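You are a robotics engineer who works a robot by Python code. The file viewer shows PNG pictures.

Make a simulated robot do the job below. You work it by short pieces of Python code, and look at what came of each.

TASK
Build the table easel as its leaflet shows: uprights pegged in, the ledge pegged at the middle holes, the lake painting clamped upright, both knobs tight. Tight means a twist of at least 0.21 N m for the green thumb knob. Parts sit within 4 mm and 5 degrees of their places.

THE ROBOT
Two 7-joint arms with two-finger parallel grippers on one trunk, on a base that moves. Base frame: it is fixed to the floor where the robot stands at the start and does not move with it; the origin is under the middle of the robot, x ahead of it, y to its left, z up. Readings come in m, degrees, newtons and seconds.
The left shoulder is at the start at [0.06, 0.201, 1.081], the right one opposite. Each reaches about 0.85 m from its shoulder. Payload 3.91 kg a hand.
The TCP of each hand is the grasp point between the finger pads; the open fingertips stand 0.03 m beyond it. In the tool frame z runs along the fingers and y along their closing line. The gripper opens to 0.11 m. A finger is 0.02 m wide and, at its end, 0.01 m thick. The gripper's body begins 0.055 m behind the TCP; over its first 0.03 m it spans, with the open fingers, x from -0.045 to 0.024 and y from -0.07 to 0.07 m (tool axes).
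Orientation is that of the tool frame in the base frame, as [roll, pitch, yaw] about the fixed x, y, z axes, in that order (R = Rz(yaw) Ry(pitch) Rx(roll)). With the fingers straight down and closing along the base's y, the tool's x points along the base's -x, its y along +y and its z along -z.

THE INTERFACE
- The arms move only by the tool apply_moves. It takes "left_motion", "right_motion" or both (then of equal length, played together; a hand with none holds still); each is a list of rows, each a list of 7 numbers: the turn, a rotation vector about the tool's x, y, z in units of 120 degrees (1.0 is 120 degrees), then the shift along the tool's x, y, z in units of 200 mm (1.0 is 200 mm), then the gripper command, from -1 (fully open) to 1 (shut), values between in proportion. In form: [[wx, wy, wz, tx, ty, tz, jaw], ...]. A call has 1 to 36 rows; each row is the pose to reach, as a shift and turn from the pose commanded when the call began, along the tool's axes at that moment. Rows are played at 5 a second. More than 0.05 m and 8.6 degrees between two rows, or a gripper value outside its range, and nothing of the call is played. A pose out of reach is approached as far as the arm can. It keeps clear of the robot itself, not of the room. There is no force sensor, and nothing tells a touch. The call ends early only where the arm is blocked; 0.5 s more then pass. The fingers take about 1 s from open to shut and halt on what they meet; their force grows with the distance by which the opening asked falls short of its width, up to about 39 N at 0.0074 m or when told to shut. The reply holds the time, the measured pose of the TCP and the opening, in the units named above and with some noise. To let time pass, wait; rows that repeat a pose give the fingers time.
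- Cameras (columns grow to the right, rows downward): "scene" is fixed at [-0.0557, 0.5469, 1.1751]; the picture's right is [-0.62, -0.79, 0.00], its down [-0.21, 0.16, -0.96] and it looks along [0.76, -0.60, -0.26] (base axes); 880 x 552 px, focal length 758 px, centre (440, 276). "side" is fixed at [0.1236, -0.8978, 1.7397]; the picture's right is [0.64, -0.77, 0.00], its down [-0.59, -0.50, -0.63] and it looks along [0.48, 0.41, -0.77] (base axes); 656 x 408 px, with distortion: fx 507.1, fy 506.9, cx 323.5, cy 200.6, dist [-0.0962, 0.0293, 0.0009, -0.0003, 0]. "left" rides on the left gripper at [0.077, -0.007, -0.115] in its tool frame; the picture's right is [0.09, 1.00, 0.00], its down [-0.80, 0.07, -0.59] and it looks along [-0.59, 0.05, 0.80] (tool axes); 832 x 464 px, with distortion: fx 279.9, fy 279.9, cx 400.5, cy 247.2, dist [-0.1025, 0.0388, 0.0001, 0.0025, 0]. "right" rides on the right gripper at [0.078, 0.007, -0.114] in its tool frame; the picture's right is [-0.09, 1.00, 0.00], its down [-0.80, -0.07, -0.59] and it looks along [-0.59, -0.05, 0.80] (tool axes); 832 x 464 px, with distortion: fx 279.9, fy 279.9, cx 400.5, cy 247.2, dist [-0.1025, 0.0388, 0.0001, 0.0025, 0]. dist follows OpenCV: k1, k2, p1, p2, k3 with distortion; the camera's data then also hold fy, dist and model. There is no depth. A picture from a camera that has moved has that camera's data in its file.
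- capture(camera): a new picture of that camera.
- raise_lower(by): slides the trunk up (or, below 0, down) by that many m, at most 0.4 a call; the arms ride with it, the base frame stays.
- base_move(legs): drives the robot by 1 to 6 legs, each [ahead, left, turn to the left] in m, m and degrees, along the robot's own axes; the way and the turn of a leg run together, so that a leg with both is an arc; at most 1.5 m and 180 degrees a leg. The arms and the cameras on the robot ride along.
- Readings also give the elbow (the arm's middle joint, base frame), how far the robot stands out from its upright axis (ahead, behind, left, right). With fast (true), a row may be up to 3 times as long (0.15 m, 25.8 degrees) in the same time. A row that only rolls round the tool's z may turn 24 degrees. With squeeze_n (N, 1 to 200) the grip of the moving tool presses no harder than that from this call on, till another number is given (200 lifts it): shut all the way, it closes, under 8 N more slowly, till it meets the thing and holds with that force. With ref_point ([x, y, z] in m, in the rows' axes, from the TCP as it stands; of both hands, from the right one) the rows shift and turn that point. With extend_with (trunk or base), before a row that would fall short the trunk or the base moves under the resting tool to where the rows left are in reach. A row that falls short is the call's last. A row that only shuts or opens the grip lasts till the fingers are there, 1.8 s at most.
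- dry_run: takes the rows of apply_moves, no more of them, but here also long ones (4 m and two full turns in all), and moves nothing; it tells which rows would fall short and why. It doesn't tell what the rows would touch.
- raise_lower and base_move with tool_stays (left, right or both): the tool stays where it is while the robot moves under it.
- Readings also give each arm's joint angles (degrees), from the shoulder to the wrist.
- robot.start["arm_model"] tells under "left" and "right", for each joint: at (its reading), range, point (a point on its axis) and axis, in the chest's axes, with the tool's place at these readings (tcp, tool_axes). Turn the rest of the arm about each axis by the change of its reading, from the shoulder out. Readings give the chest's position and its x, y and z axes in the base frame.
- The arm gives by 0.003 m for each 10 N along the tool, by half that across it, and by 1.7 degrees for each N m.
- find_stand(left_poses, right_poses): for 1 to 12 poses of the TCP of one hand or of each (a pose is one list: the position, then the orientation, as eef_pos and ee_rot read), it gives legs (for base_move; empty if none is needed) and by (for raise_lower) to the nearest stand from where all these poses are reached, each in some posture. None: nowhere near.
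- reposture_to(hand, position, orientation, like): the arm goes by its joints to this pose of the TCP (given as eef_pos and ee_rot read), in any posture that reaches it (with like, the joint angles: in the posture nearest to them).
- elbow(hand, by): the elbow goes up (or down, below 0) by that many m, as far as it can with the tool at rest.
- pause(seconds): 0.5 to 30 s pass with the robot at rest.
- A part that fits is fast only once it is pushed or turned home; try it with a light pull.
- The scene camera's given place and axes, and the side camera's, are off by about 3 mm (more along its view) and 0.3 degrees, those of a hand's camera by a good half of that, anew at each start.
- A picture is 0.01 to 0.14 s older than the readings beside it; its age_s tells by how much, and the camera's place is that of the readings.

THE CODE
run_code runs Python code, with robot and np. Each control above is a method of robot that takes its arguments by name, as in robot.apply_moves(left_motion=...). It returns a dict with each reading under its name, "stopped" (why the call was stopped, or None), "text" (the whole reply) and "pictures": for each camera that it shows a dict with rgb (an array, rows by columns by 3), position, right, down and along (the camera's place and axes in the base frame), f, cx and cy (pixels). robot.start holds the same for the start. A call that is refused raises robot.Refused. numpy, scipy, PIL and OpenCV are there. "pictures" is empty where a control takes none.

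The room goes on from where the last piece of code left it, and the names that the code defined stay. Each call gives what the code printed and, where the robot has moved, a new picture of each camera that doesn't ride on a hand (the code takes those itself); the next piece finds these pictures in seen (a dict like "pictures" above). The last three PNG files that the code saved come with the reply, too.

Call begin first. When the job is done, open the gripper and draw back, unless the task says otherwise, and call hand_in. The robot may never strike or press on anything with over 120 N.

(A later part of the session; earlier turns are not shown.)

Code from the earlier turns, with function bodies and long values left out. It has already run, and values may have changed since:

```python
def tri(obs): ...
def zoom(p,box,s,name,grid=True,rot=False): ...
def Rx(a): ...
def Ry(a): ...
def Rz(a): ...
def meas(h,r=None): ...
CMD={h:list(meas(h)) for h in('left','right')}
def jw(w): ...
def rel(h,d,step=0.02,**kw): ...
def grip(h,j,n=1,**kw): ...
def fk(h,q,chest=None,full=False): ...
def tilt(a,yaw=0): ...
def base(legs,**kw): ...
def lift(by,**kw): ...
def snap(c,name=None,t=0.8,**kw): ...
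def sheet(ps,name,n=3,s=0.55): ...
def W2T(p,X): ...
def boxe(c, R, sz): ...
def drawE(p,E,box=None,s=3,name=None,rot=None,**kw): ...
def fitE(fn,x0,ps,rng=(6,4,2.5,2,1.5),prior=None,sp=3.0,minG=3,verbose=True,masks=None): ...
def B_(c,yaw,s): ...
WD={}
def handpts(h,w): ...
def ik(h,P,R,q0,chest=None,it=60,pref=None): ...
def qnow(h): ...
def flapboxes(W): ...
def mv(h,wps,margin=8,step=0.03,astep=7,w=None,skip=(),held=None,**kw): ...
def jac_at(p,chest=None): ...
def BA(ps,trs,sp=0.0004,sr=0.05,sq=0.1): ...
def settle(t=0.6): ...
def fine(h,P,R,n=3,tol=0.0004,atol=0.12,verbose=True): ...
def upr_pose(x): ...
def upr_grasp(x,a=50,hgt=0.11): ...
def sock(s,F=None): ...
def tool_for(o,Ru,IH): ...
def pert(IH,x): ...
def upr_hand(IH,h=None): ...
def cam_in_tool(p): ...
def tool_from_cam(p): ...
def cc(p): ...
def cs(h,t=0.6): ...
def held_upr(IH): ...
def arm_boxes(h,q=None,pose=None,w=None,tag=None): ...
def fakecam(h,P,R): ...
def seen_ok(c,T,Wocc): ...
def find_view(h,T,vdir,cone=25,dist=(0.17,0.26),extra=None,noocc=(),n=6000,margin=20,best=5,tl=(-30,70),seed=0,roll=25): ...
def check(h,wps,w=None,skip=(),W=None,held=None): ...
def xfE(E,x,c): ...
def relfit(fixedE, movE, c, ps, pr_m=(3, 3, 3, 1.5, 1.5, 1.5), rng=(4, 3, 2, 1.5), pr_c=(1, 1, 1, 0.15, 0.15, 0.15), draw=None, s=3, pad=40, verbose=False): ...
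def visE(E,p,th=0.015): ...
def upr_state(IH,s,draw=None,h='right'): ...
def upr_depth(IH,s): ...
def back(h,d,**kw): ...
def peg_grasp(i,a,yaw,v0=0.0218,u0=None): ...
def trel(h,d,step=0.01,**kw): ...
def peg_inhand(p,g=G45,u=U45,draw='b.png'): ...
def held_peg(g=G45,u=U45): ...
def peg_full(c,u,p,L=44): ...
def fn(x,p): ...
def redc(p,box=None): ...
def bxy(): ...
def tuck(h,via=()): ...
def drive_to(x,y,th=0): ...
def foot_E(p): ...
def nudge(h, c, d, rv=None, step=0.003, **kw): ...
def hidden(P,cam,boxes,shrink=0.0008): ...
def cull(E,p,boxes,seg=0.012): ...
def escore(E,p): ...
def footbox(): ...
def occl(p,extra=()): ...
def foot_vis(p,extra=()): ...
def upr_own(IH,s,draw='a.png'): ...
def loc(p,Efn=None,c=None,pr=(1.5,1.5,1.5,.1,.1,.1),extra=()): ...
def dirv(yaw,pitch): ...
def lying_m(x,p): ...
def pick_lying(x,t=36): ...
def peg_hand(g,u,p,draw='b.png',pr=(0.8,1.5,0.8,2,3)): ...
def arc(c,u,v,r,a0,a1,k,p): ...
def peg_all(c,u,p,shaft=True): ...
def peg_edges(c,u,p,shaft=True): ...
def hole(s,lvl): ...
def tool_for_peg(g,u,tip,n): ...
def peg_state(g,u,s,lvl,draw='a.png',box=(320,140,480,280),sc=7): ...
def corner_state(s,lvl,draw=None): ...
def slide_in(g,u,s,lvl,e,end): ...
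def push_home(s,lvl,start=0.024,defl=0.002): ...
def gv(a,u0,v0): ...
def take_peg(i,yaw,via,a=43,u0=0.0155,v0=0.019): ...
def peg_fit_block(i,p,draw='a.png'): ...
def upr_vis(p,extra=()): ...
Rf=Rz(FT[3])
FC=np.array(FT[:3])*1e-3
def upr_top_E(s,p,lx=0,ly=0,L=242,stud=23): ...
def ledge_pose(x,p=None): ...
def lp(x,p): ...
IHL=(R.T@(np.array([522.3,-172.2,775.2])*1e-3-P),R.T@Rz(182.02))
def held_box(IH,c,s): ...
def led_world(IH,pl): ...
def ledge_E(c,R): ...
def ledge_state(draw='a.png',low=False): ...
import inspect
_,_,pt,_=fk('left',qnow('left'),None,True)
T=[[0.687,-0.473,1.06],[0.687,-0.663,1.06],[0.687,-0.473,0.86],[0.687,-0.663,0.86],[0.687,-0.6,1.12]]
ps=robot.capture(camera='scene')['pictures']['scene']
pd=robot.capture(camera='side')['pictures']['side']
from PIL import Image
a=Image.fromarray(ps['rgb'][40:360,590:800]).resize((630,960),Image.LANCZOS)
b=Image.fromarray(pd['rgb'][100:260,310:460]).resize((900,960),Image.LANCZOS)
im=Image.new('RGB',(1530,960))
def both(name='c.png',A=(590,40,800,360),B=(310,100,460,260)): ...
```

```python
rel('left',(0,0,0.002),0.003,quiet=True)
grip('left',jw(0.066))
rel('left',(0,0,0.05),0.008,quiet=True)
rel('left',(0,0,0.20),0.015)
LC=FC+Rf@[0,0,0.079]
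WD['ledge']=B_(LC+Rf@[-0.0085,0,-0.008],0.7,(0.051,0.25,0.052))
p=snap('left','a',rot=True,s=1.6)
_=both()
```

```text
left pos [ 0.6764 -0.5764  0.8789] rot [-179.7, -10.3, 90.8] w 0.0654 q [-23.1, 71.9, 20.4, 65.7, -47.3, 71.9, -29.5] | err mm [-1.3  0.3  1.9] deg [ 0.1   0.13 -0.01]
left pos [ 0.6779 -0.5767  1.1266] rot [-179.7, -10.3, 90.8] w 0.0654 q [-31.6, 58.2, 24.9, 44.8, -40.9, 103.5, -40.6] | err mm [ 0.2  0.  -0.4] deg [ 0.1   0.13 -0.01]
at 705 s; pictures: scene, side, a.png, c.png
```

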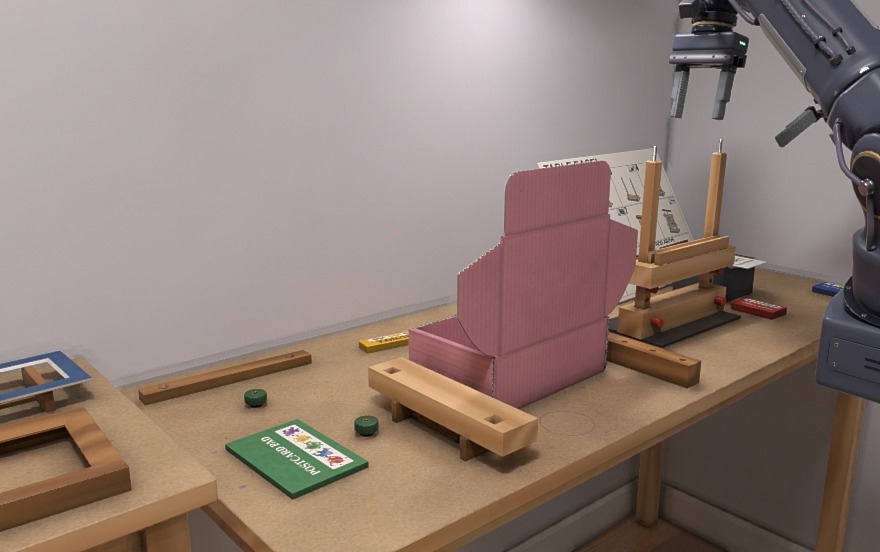

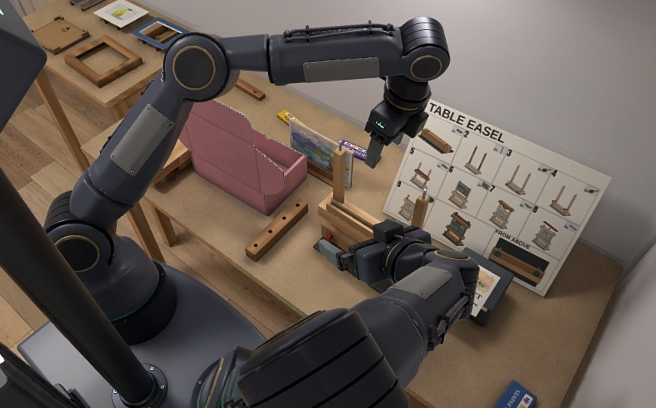

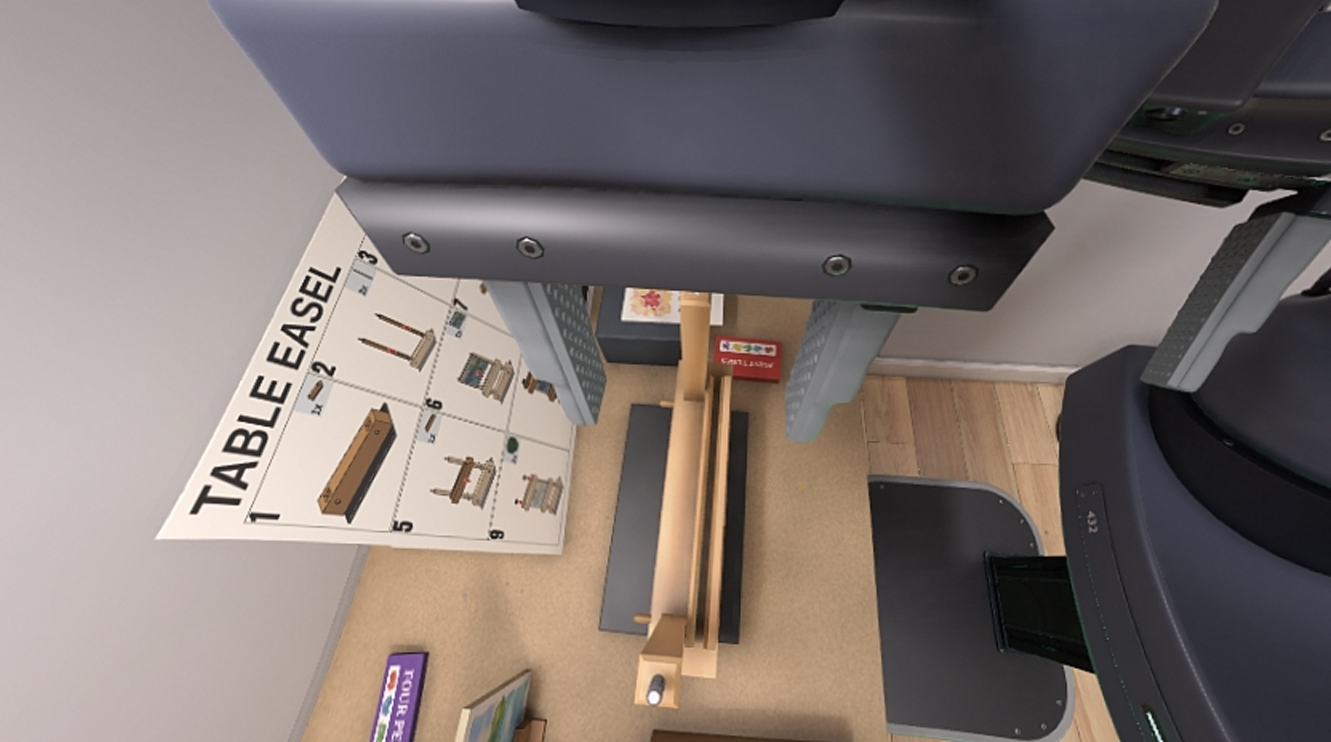

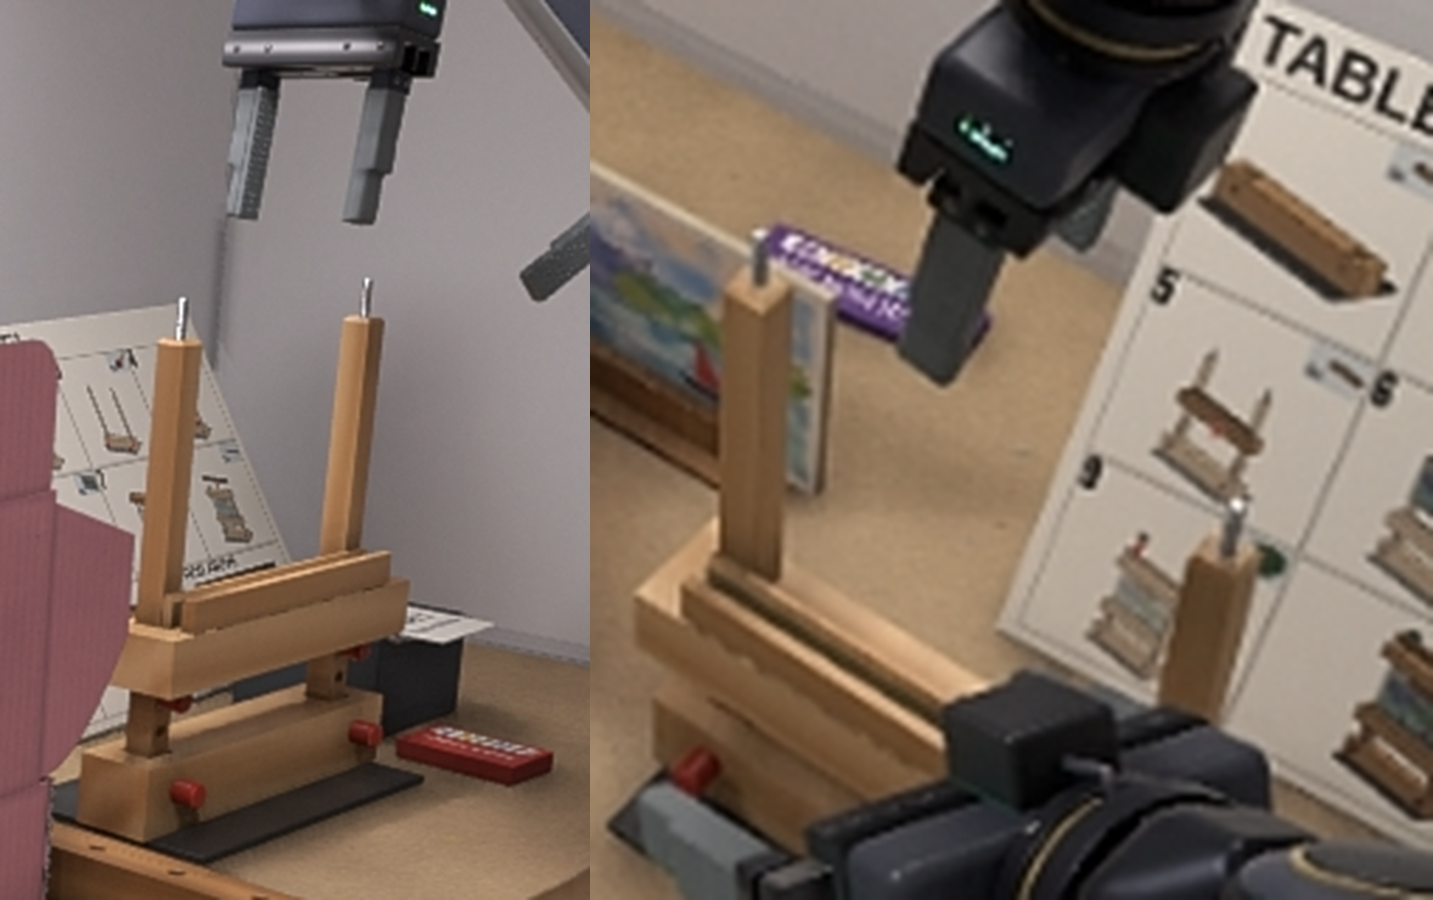

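```python
print(WD['paint'])
grip('left',1,quiet=True)
GV=[cs('left')]
mv('left',[((0.67,-0.60,1.13),tilt(0,-89.3))],margin=15);GV.append(cs('left'))
mv('left',[((0.80,-0.40,1.10),tilt(0,-89.3))],margin=15);PV=[cs('left')]
mv('left',[((0.82,-0.29,1.02),tilt(0,-89.3))],margin=15);PV.append(cs('left'))
sheet(GV[1:]+PV,'a.png',n=2,s=1.0)
```

```text
(array([ 0.822, -0.295,  0.815]), array([[ 0.9994, -0.0349,  0.    ],
       [ 0.0349,  0.9994,  0.    ],
       [ 0.    ,  0.    ,  1.    ]]), array([0.01 , 0.205, 0.146]))
check left [(61.1, 'uR'), (93.4, 'rightH5'), (93.6, 'rightH0'), (98.5, 'uL')] ikerr 0.0 lim 14 q [-29.  56.  29.  49. -36.  95. -38.]
left pos [ 0.6687 -0.6018  1.1317] rot [-179.9, 0.0, 90.8] w 0.0 q [-29.1, 55.2, 28.5, 49.7, -36.1, 95.1, -37.7] | err mm [-1.3 -1.8  1.7] deg [-0.   0.1  0.1]
check left [(41.2, 'uL'), (68.9, 'uR'), (105.1, 'rightH5'), (130.1, 'rightH0')] ikerr 0.0002 lim 18 q [ -9.  58.  26.  35. -40.  97. -66.]
left pos [ 0.7998 -0.4003  1.1007] rot [-179.8, 0.1, 90.8] w 0.0 q [-9.5, 57.8, 26.0, 35.5, -40.0, 97.6, -66.1] | err mm [-0.2 -0.3  0.7] deg [-0.1  0.2  0.1]
check left [(102.0, 'paint'), (108.2, 'uL'), (124.5, 'lid'), (130.8, 'wall')] ikerr 0.0002 lim 19 q [  5.  58.  25.  43. -41.  87. -75.]
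left pos [ 0.8186 -0.291   1.0202] rot [-179.9, 0.0, 90.8] w 0.0 q [4.3, 57.4, 24.2, 43.6, -40.0, 86.6, -74.8] | err mm [-1.4 -1.   0.2] deg [-0.   0.1  0.1]
at 714 s; pictures: scene, side, a.png
```

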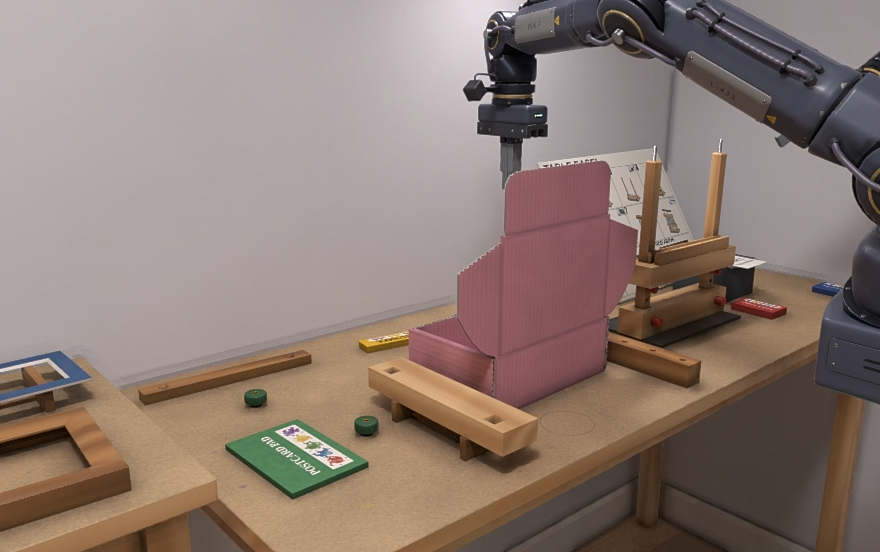

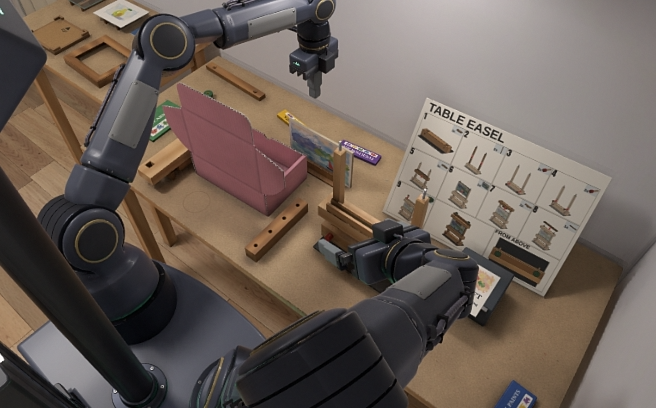

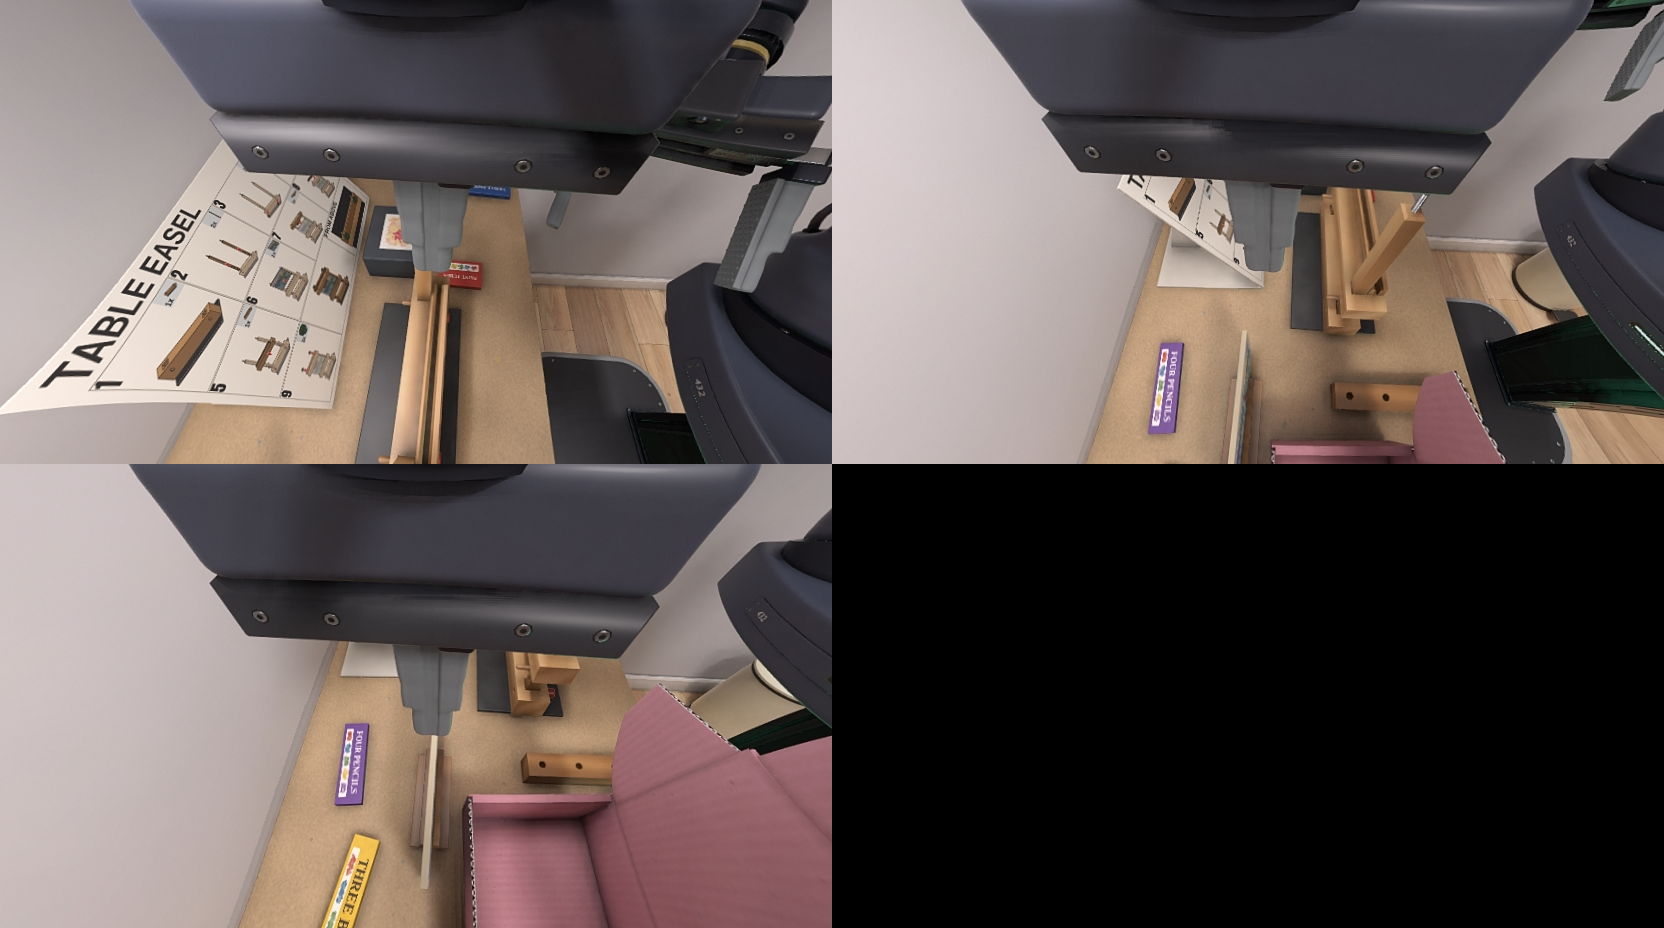

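```python
grip('left',jw(0.09),quiet=True)
mv('left',[((0.82,-0.27,0.99),tilt(0,-89.3))],margin=15);PV.append(cs('left'))
mv('left',[((0.745,-0.27,1.0),tilt(0,-89.3))],margin=15);PV.append(cs('left'))
mv('left',[((0.87,-0.27,0.99),tilt(0,-89.3))],margin=15);PV.append(cs('left'))
sheet(PV[1:],'a.png',n=2,s=1.0)
```

```text
check left [(81.7, 'paint'), (110.2, 'lid/arm'), (130.0, 'wall')] ikerr 0.0002 lim 30 q [  7.  59.  24.  45. -41.  83. -76.]
left pos [ 0.8174 -0.2712  0.9922] rot [-179.7, 0.0, 90.8] w 0.0898 q [8.2, 58.5, 25.8, 46.3, -42.1, 83.3, -75.4] | err mm [-2.6 -1.2  2.2] deg [-0.   0.3  0.1]
check left [(49.7, 'lid'), (60.5, 'flap5'), (66.4, 'flap4'), (76.5, 'paint')] ikerr 0.0 lim 34 q [ 13.  45.  27.  71. -41.  74. -68.]
left pos [ 0.7443 -0.2707  1.0024] rot [179.9, -0.1, 90.8] w 0.0898 q [12.8, 44.4, 26.6, 71.8, -40.1, 74.3, -68.0] | err mm [-0.7 -0.7  2.4] deg [ 0.1 -0.1  0.1]
check left [(49.2, 'lid/arm'), (63.6, 'lid'), (72.0, 'paint'), (73.8, 'flap5')] ikerr 0.0001 lim 5 q [  0.  77.  24.   7. -43.  97. -89.]
left pos [ 0.8673 -0.27    0.9911] rot [-179.9, -0.1, 90.8] w 0.0898 q [0.7, 74.9, 22.9, 10.6, -42.4, 96.3, -87.8] | err mm [-2.7  0.   1.1] deg [0.1 0.1 0.1]
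at 720 s; pictures: scene, side, a.png
```

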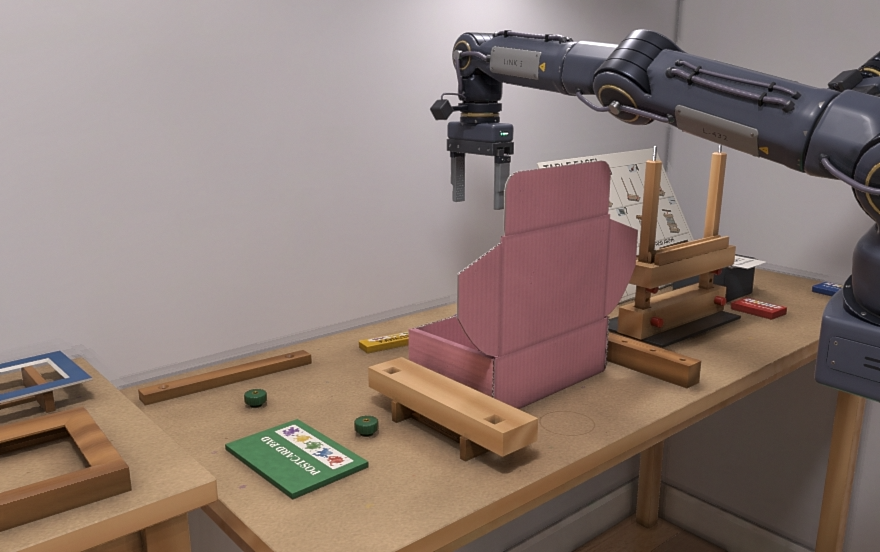

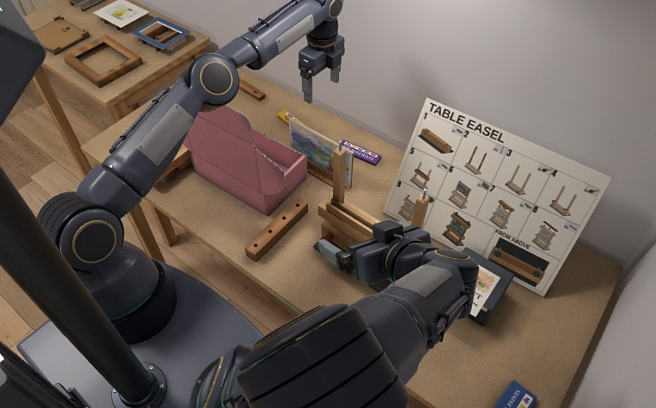

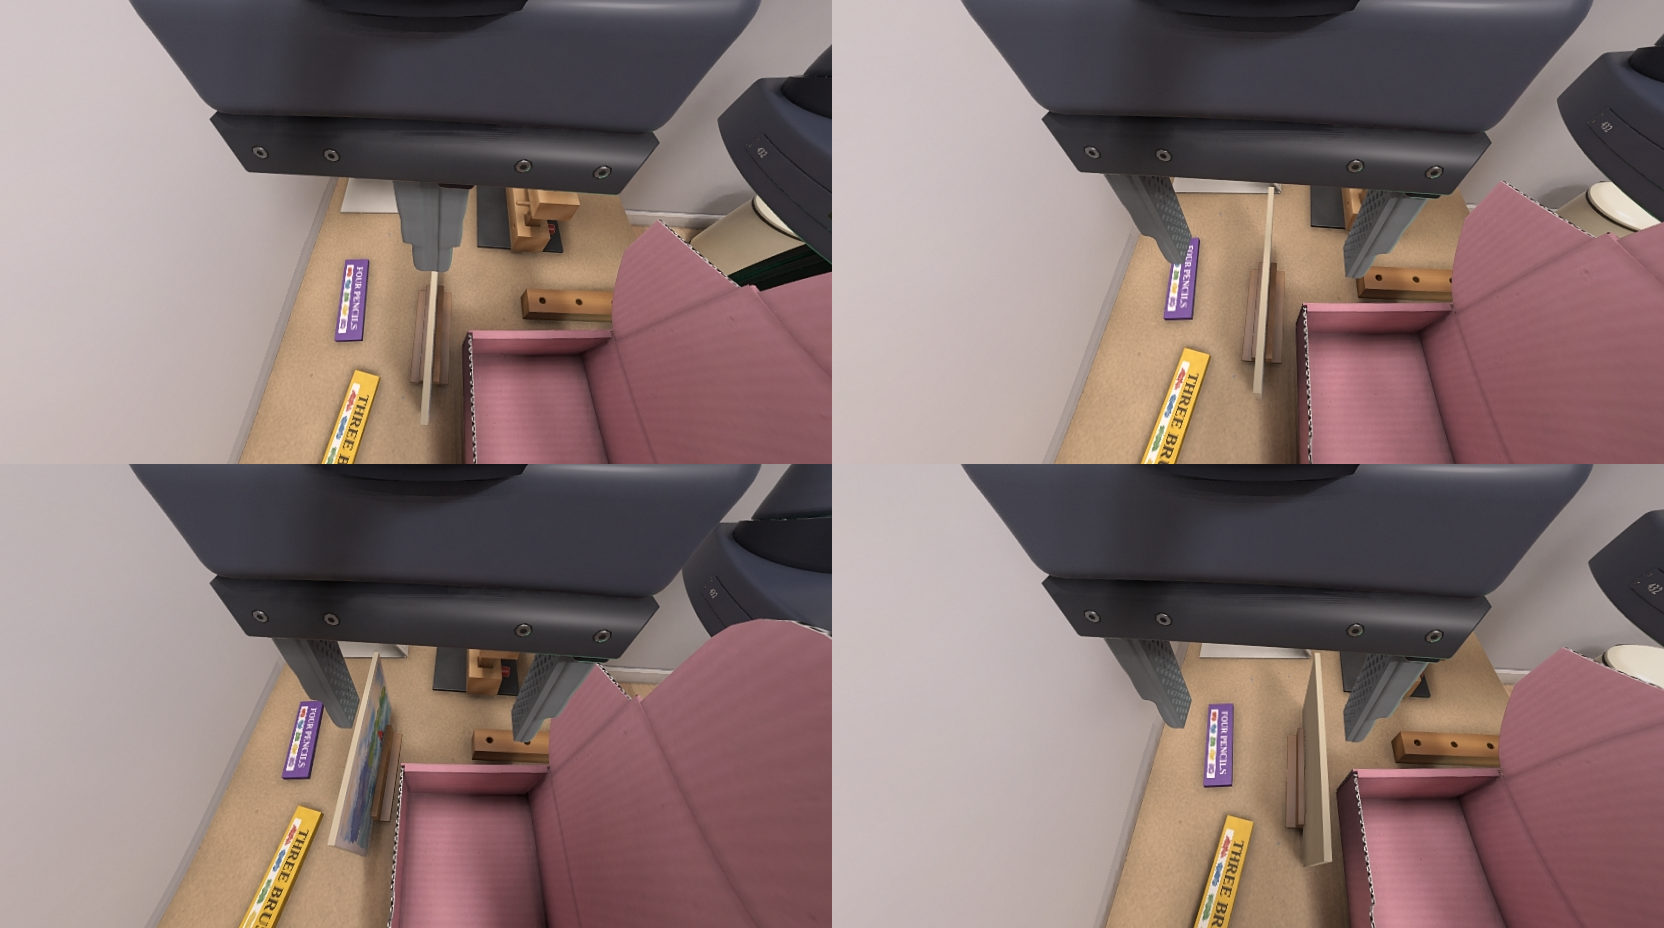

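```python
mv('left',[((0.82,-0.27,1.02),tilt(0,-89.3))],margin=15)
def pnt(x):
    c=np.array([0.82,-0.29,0.88])+np.array(x[:3])*1e-3;R=Rz(x[3])@Ry(x[4])@Rx(x[5]);return c,R
def pnt_E(c,R,T,L,H): return boxe(c-R[:,2]*H/2*1e-3,R,np.array([T,L,H])*1e-3)
zoom(PV[3],(380,40,540,290),5,'a.png');zoom(PV[4],(300,40,420,290),5,'b.png');zoom(PV[2],(360,40,460,290),5,'c.png')
```

```text
check left [(79.6, 'paint'), (81.4, 'lid/arm'), (92.6, 'wall'), (125.8, 'lid')] ikerr 0.0001 lim 21 q [  6.  58.  25.  43. -41.  87. -77.]
left pos [ 0.819  -0.2697  1.0201] rot [-180.0, -0.2, 90.7] w 0.0898 q [7.0, 57.1, 26.5, 43.8, -42.1, 86.8, -76.1] | err mm [-1.   0.3  0.1] deg [ 0.2  0.  -0. ]
at 721 s; pictures: scene, side, a.png, b.png, c.png
```

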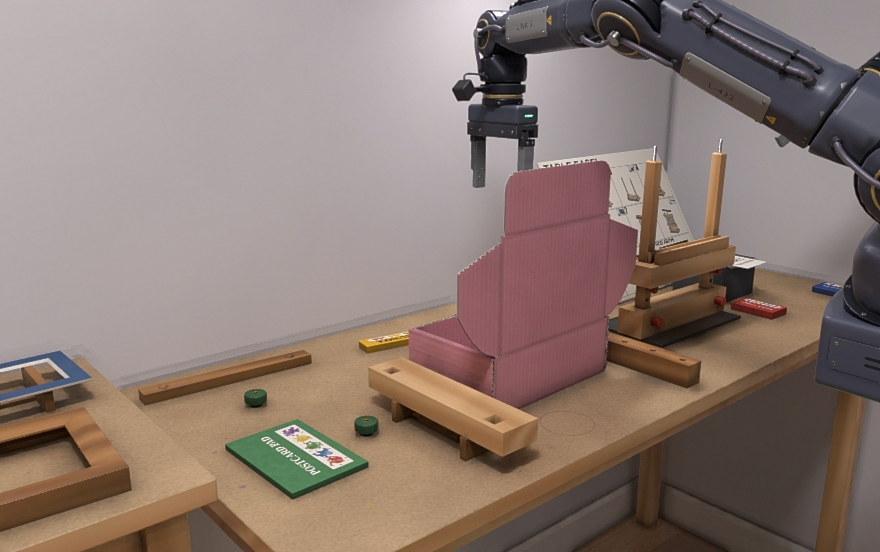

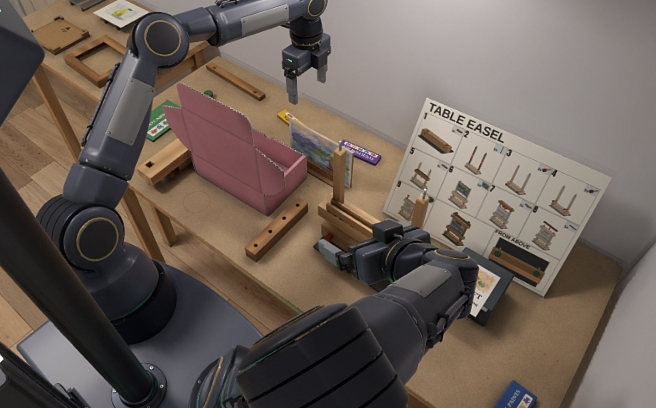

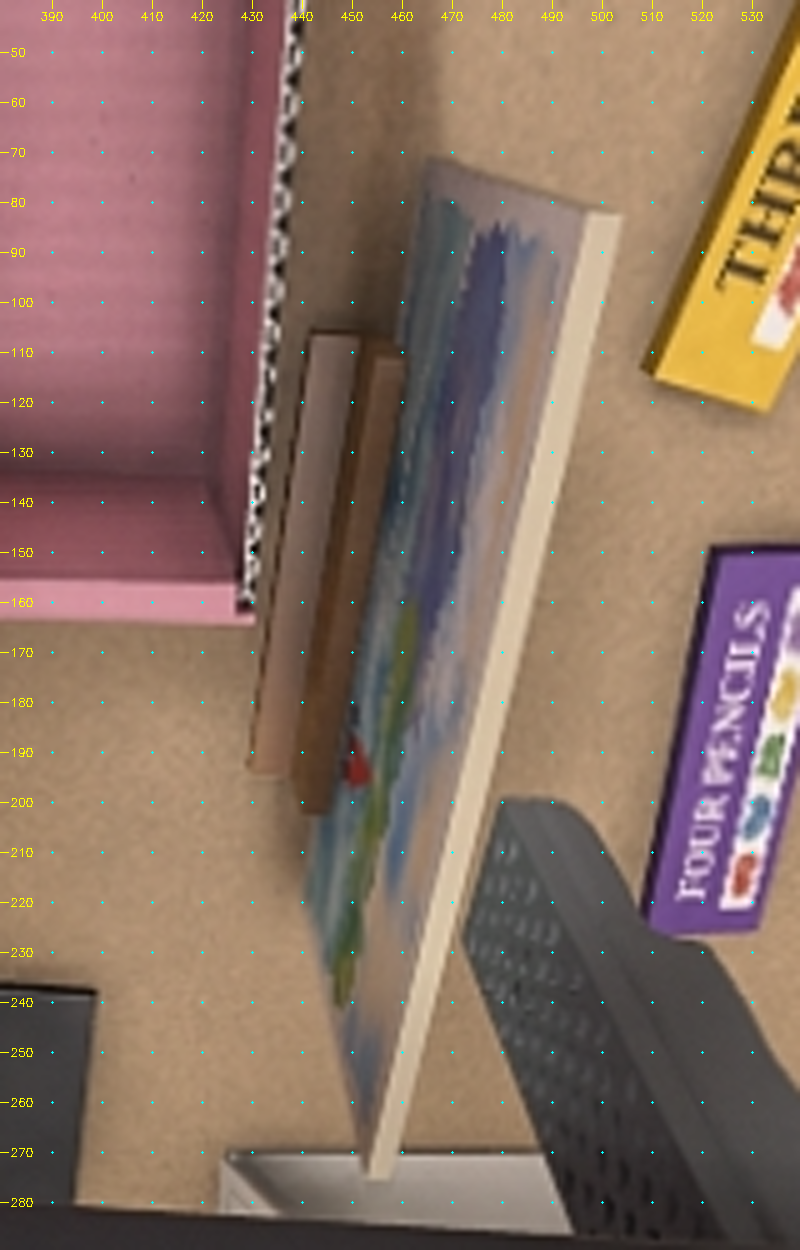

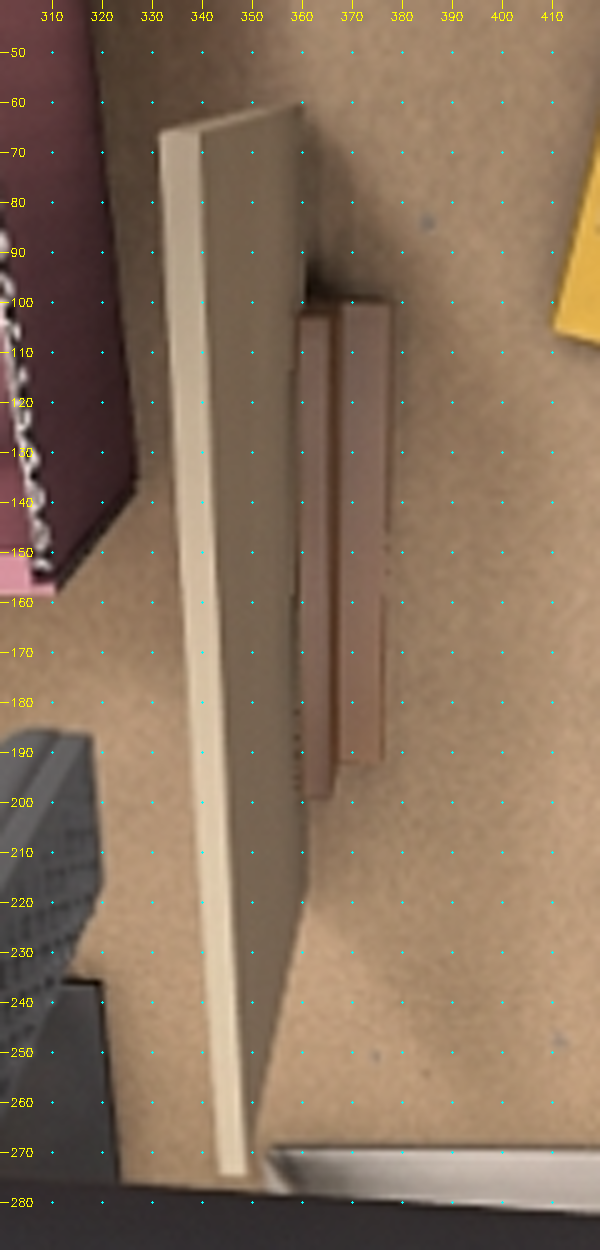

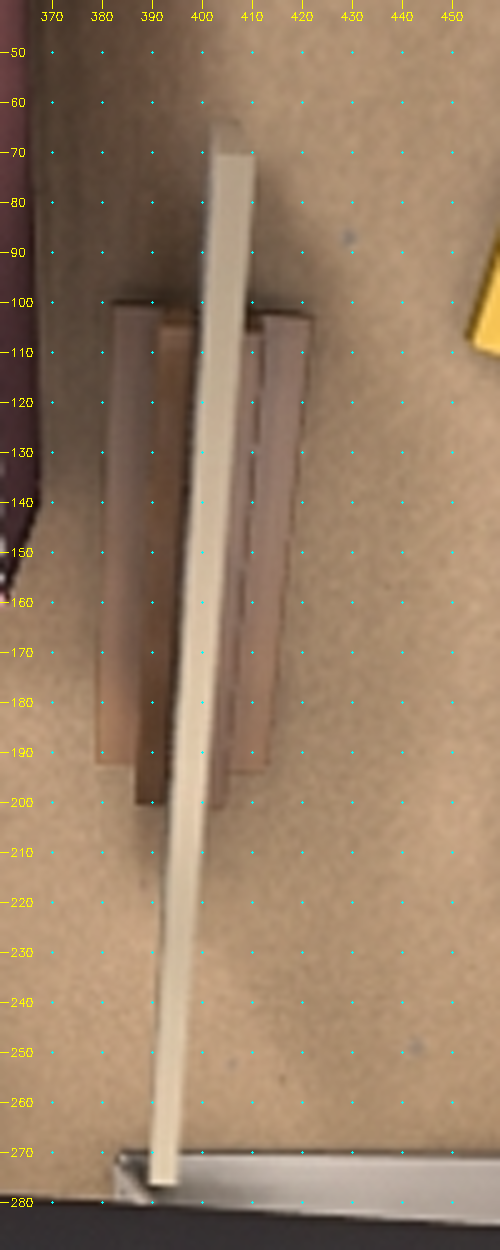

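```python
A,e=tri([(PV[3],(500.3,82)),(PV[4],(335.6,66)),(PV[2],(406.5,70.3))]);print(A,e)
Bq,e=tri([(PV[3],(455.3,275.3)),(PV[4],(346,274.5)),(PV[2],(392.2,276.3))]);print(Bq,e)
print(np.linalg.norm(A-Bq),(A+Bq)/2,np.degrees(np.arctan2(-(A-Bq)[0],(A-Bq)[1])))
c0=(A+Bq)/2;yaw=np.degrees(np.arctan2(-(A-Bq)[0],(A-Bq)[1]))
x0=[*((c0-[0.82,-0.29,0.88])*1e3),yaw,0,0,6,np.linalg.norm(A-Bq)*1e3,125]
fn=lambda x,p:pnt_E(*pnt(x),*x[6:9])
xp=fitE(fn,x0,[PV[0],PV[2],PV[3],PV[4]],prior=[3,3,3,1,2,.3,1,3,10],rng=(3,2,1.5))
ims=[drawE(p,fn(xp,p),(b,40,b+130,290),4) for p,b in((PV[2],340),(PV[3],410),(PV[4],290))]
Image.fromarray(np.hstack(ims)).save('a.png');print(pnt(xp)[0])
```

```text
[ 0.8182 -0.2051  0.8715] [[-0.2, -1.0], [-0.6, 0.9], [1.0, 0.3]]
[ 0.825  -0.4066  0.8721] [[-0.1, -0.6], [-0.2, 0.6], [0.3, 0.1]]
0.20162551035444476 [ 0.8216 -0.3059  0.8718] 1.920483833802953
fit [  1.7  -15.75  -7.86   1.79  -0.2    0.12   5.84 202.03 119.86] n 705 med 0.36 sd [0.06 0.39 0.26 0.05 0.08 0.15 0.11 0.73 1.2 ]
[ 0.8217 -0.3057  0.8721]
at 721 s; pictures: a.png
```

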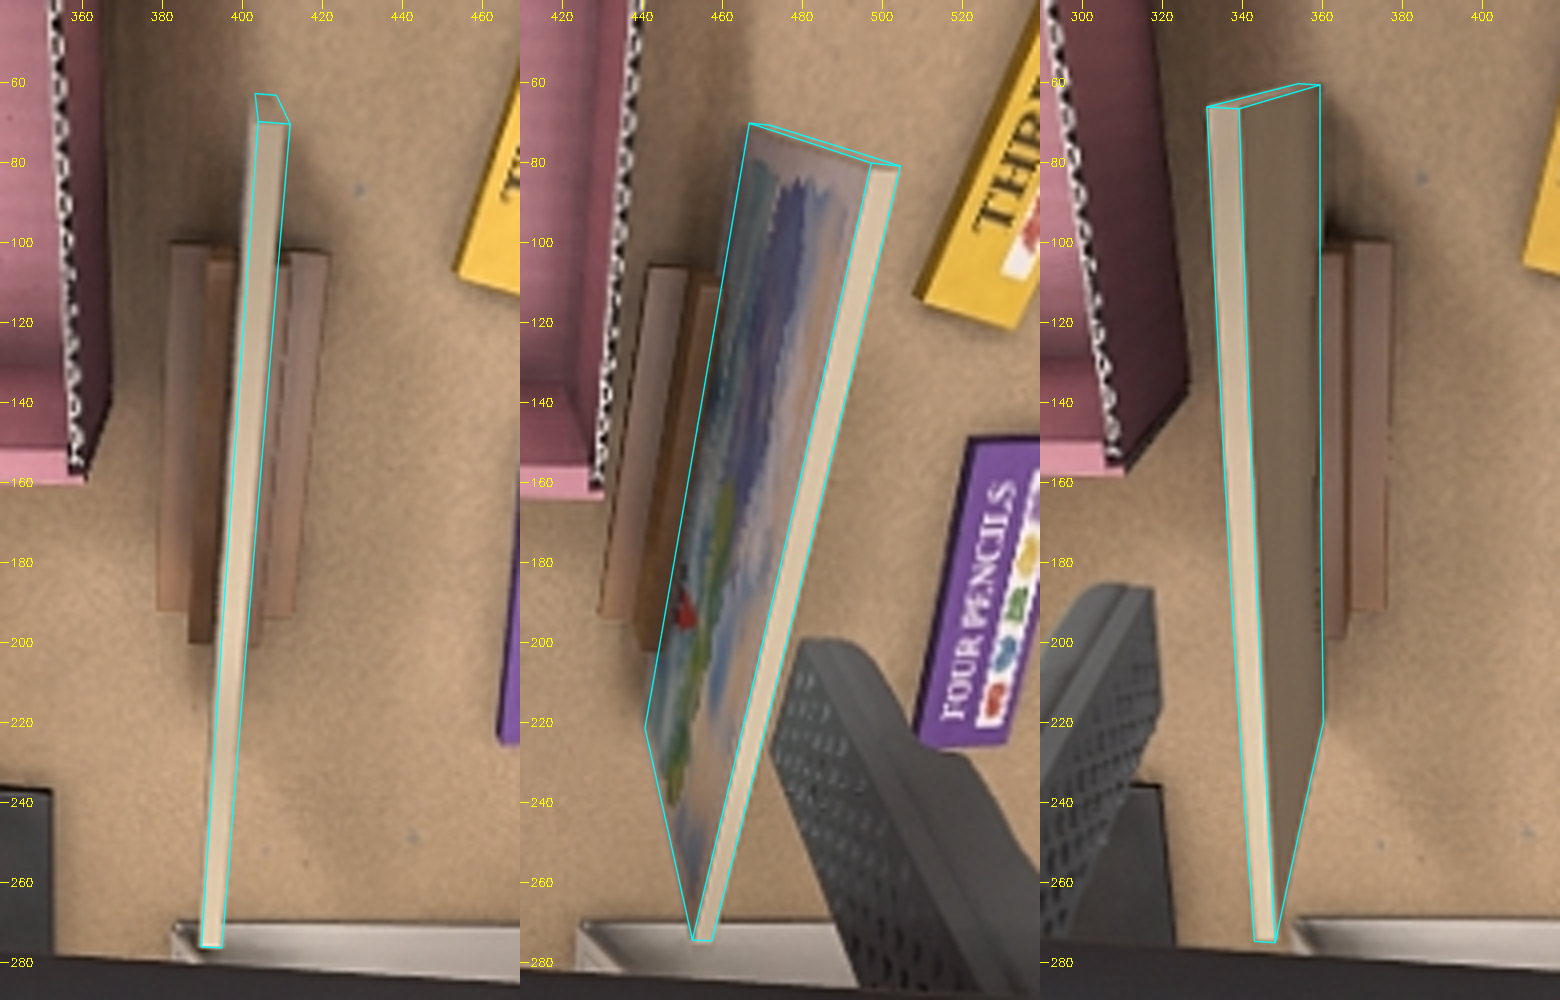

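```python
PC,PR=pnt(xp);PR=Rz(1.8)
WD['paint']=(PC-[0,0,0.06],PR,np.array([0.006,0.202,0.12]))
Rg=tilt(0,-90+1.8)
print(check('left',[(PC+[0,0,0.08],Rg),(PC+[0,0,-0.004],Rg)],w=0.04,skip=('paint',)))
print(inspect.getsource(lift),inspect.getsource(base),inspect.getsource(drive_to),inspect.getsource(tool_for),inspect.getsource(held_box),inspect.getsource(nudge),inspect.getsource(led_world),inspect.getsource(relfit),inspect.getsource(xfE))
```

```text
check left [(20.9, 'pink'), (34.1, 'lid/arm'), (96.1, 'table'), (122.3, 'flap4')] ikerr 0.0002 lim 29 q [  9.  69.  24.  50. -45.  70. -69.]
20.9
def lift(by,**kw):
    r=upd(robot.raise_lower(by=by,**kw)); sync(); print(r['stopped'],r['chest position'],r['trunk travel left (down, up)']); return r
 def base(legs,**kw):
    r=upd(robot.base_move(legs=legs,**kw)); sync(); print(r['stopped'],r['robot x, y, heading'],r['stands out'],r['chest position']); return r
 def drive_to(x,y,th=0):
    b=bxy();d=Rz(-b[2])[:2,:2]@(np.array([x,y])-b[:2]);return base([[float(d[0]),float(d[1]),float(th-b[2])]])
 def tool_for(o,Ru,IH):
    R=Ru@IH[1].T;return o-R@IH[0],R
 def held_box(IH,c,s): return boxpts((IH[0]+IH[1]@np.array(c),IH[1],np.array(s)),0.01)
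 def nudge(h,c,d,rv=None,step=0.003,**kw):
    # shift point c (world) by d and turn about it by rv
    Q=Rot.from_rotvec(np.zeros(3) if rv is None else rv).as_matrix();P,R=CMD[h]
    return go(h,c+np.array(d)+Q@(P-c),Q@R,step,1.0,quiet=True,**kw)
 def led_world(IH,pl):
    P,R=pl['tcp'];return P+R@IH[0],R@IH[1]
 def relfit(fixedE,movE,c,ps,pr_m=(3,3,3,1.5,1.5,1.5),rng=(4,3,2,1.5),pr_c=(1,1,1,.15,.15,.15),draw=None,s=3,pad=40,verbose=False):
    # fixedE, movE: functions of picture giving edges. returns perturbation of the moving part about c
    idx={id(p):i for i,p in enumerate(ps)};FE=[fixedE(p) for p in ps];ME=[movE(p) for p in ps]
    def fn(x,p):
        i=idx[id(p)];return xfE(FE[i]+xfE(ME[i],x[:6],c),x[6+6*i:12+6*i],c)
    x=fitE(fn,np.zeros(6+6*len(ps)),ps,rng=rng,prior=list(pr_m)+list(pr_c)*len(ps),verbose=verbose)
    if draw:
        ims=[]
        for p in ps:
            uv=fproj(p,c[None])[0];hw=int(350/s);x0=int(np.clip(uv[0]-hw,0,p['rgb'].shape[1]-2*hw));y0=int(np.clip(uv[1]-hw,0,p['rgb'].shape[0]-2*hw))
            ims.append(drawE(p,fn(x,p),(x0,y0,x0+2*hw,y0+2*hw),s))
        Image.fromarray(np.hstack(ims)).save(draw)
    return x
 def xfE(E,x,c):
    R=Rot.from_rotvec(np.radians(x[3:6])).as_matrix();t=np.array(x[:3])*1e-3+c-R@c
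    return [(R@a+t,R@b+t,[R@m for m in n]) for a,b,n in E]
at 721 s; pictures: none, as the robot has not moved
```

```python
grip('left',jw(0.04),quiet=True)
mv('left',[(PC+[0,0,0.08],Rg),(PC+[0,0,0.042],Rg)],margin=8,step=0.015)
pl=cs('left')
fn=lambda x,p:pnt_E(*pnt(x),5.9,201,120)
x=fitE(fn,xp[:6],[pl],prior=[3,2,1,1,.3,.2],rng=(4,3,2,1.5))
c,R=pnt(x);print(W2T(pl['tcp'],c) if 0 else np.round(pl['tcp'][1].T@(c-pl['tcp'][0])*1e3,1))
drawE(pl,fn(x,pl),(250,0,550,300),3,'a.png')
_=both(A=(400,0,760,400),B=(170,20,400,220))
```

```text
check left [(21.0, 'paint'), (60.6, 'pink'), (63.6, 'lid/arm'), (130.1, 'wall')] ikerr 0.0002 lim 29 q [  8.  65.  24.  49. -44.  75. -70.]
left pos [ 0.8195 -0.3064  0.9136] rot [-179.9, 0.0, 92.0] w 0.0401 q [7.2, 64.6, 23.7, 50.3, -43.2, 74.1, -69.4] | err mm [-2.2 -0.7 -0.5] deg [-0.   0.1  0.2]
fit [  2.96 -15.73  -7.45   2.04  -0.21   0.13] n 119 med 0.48 sd [0.12 2.   0.97 0.09 0.3  0.2 ]
[ 0.7  1.2 41. ]
at 725 s; pictures: scene, side, a.png, c.png
```

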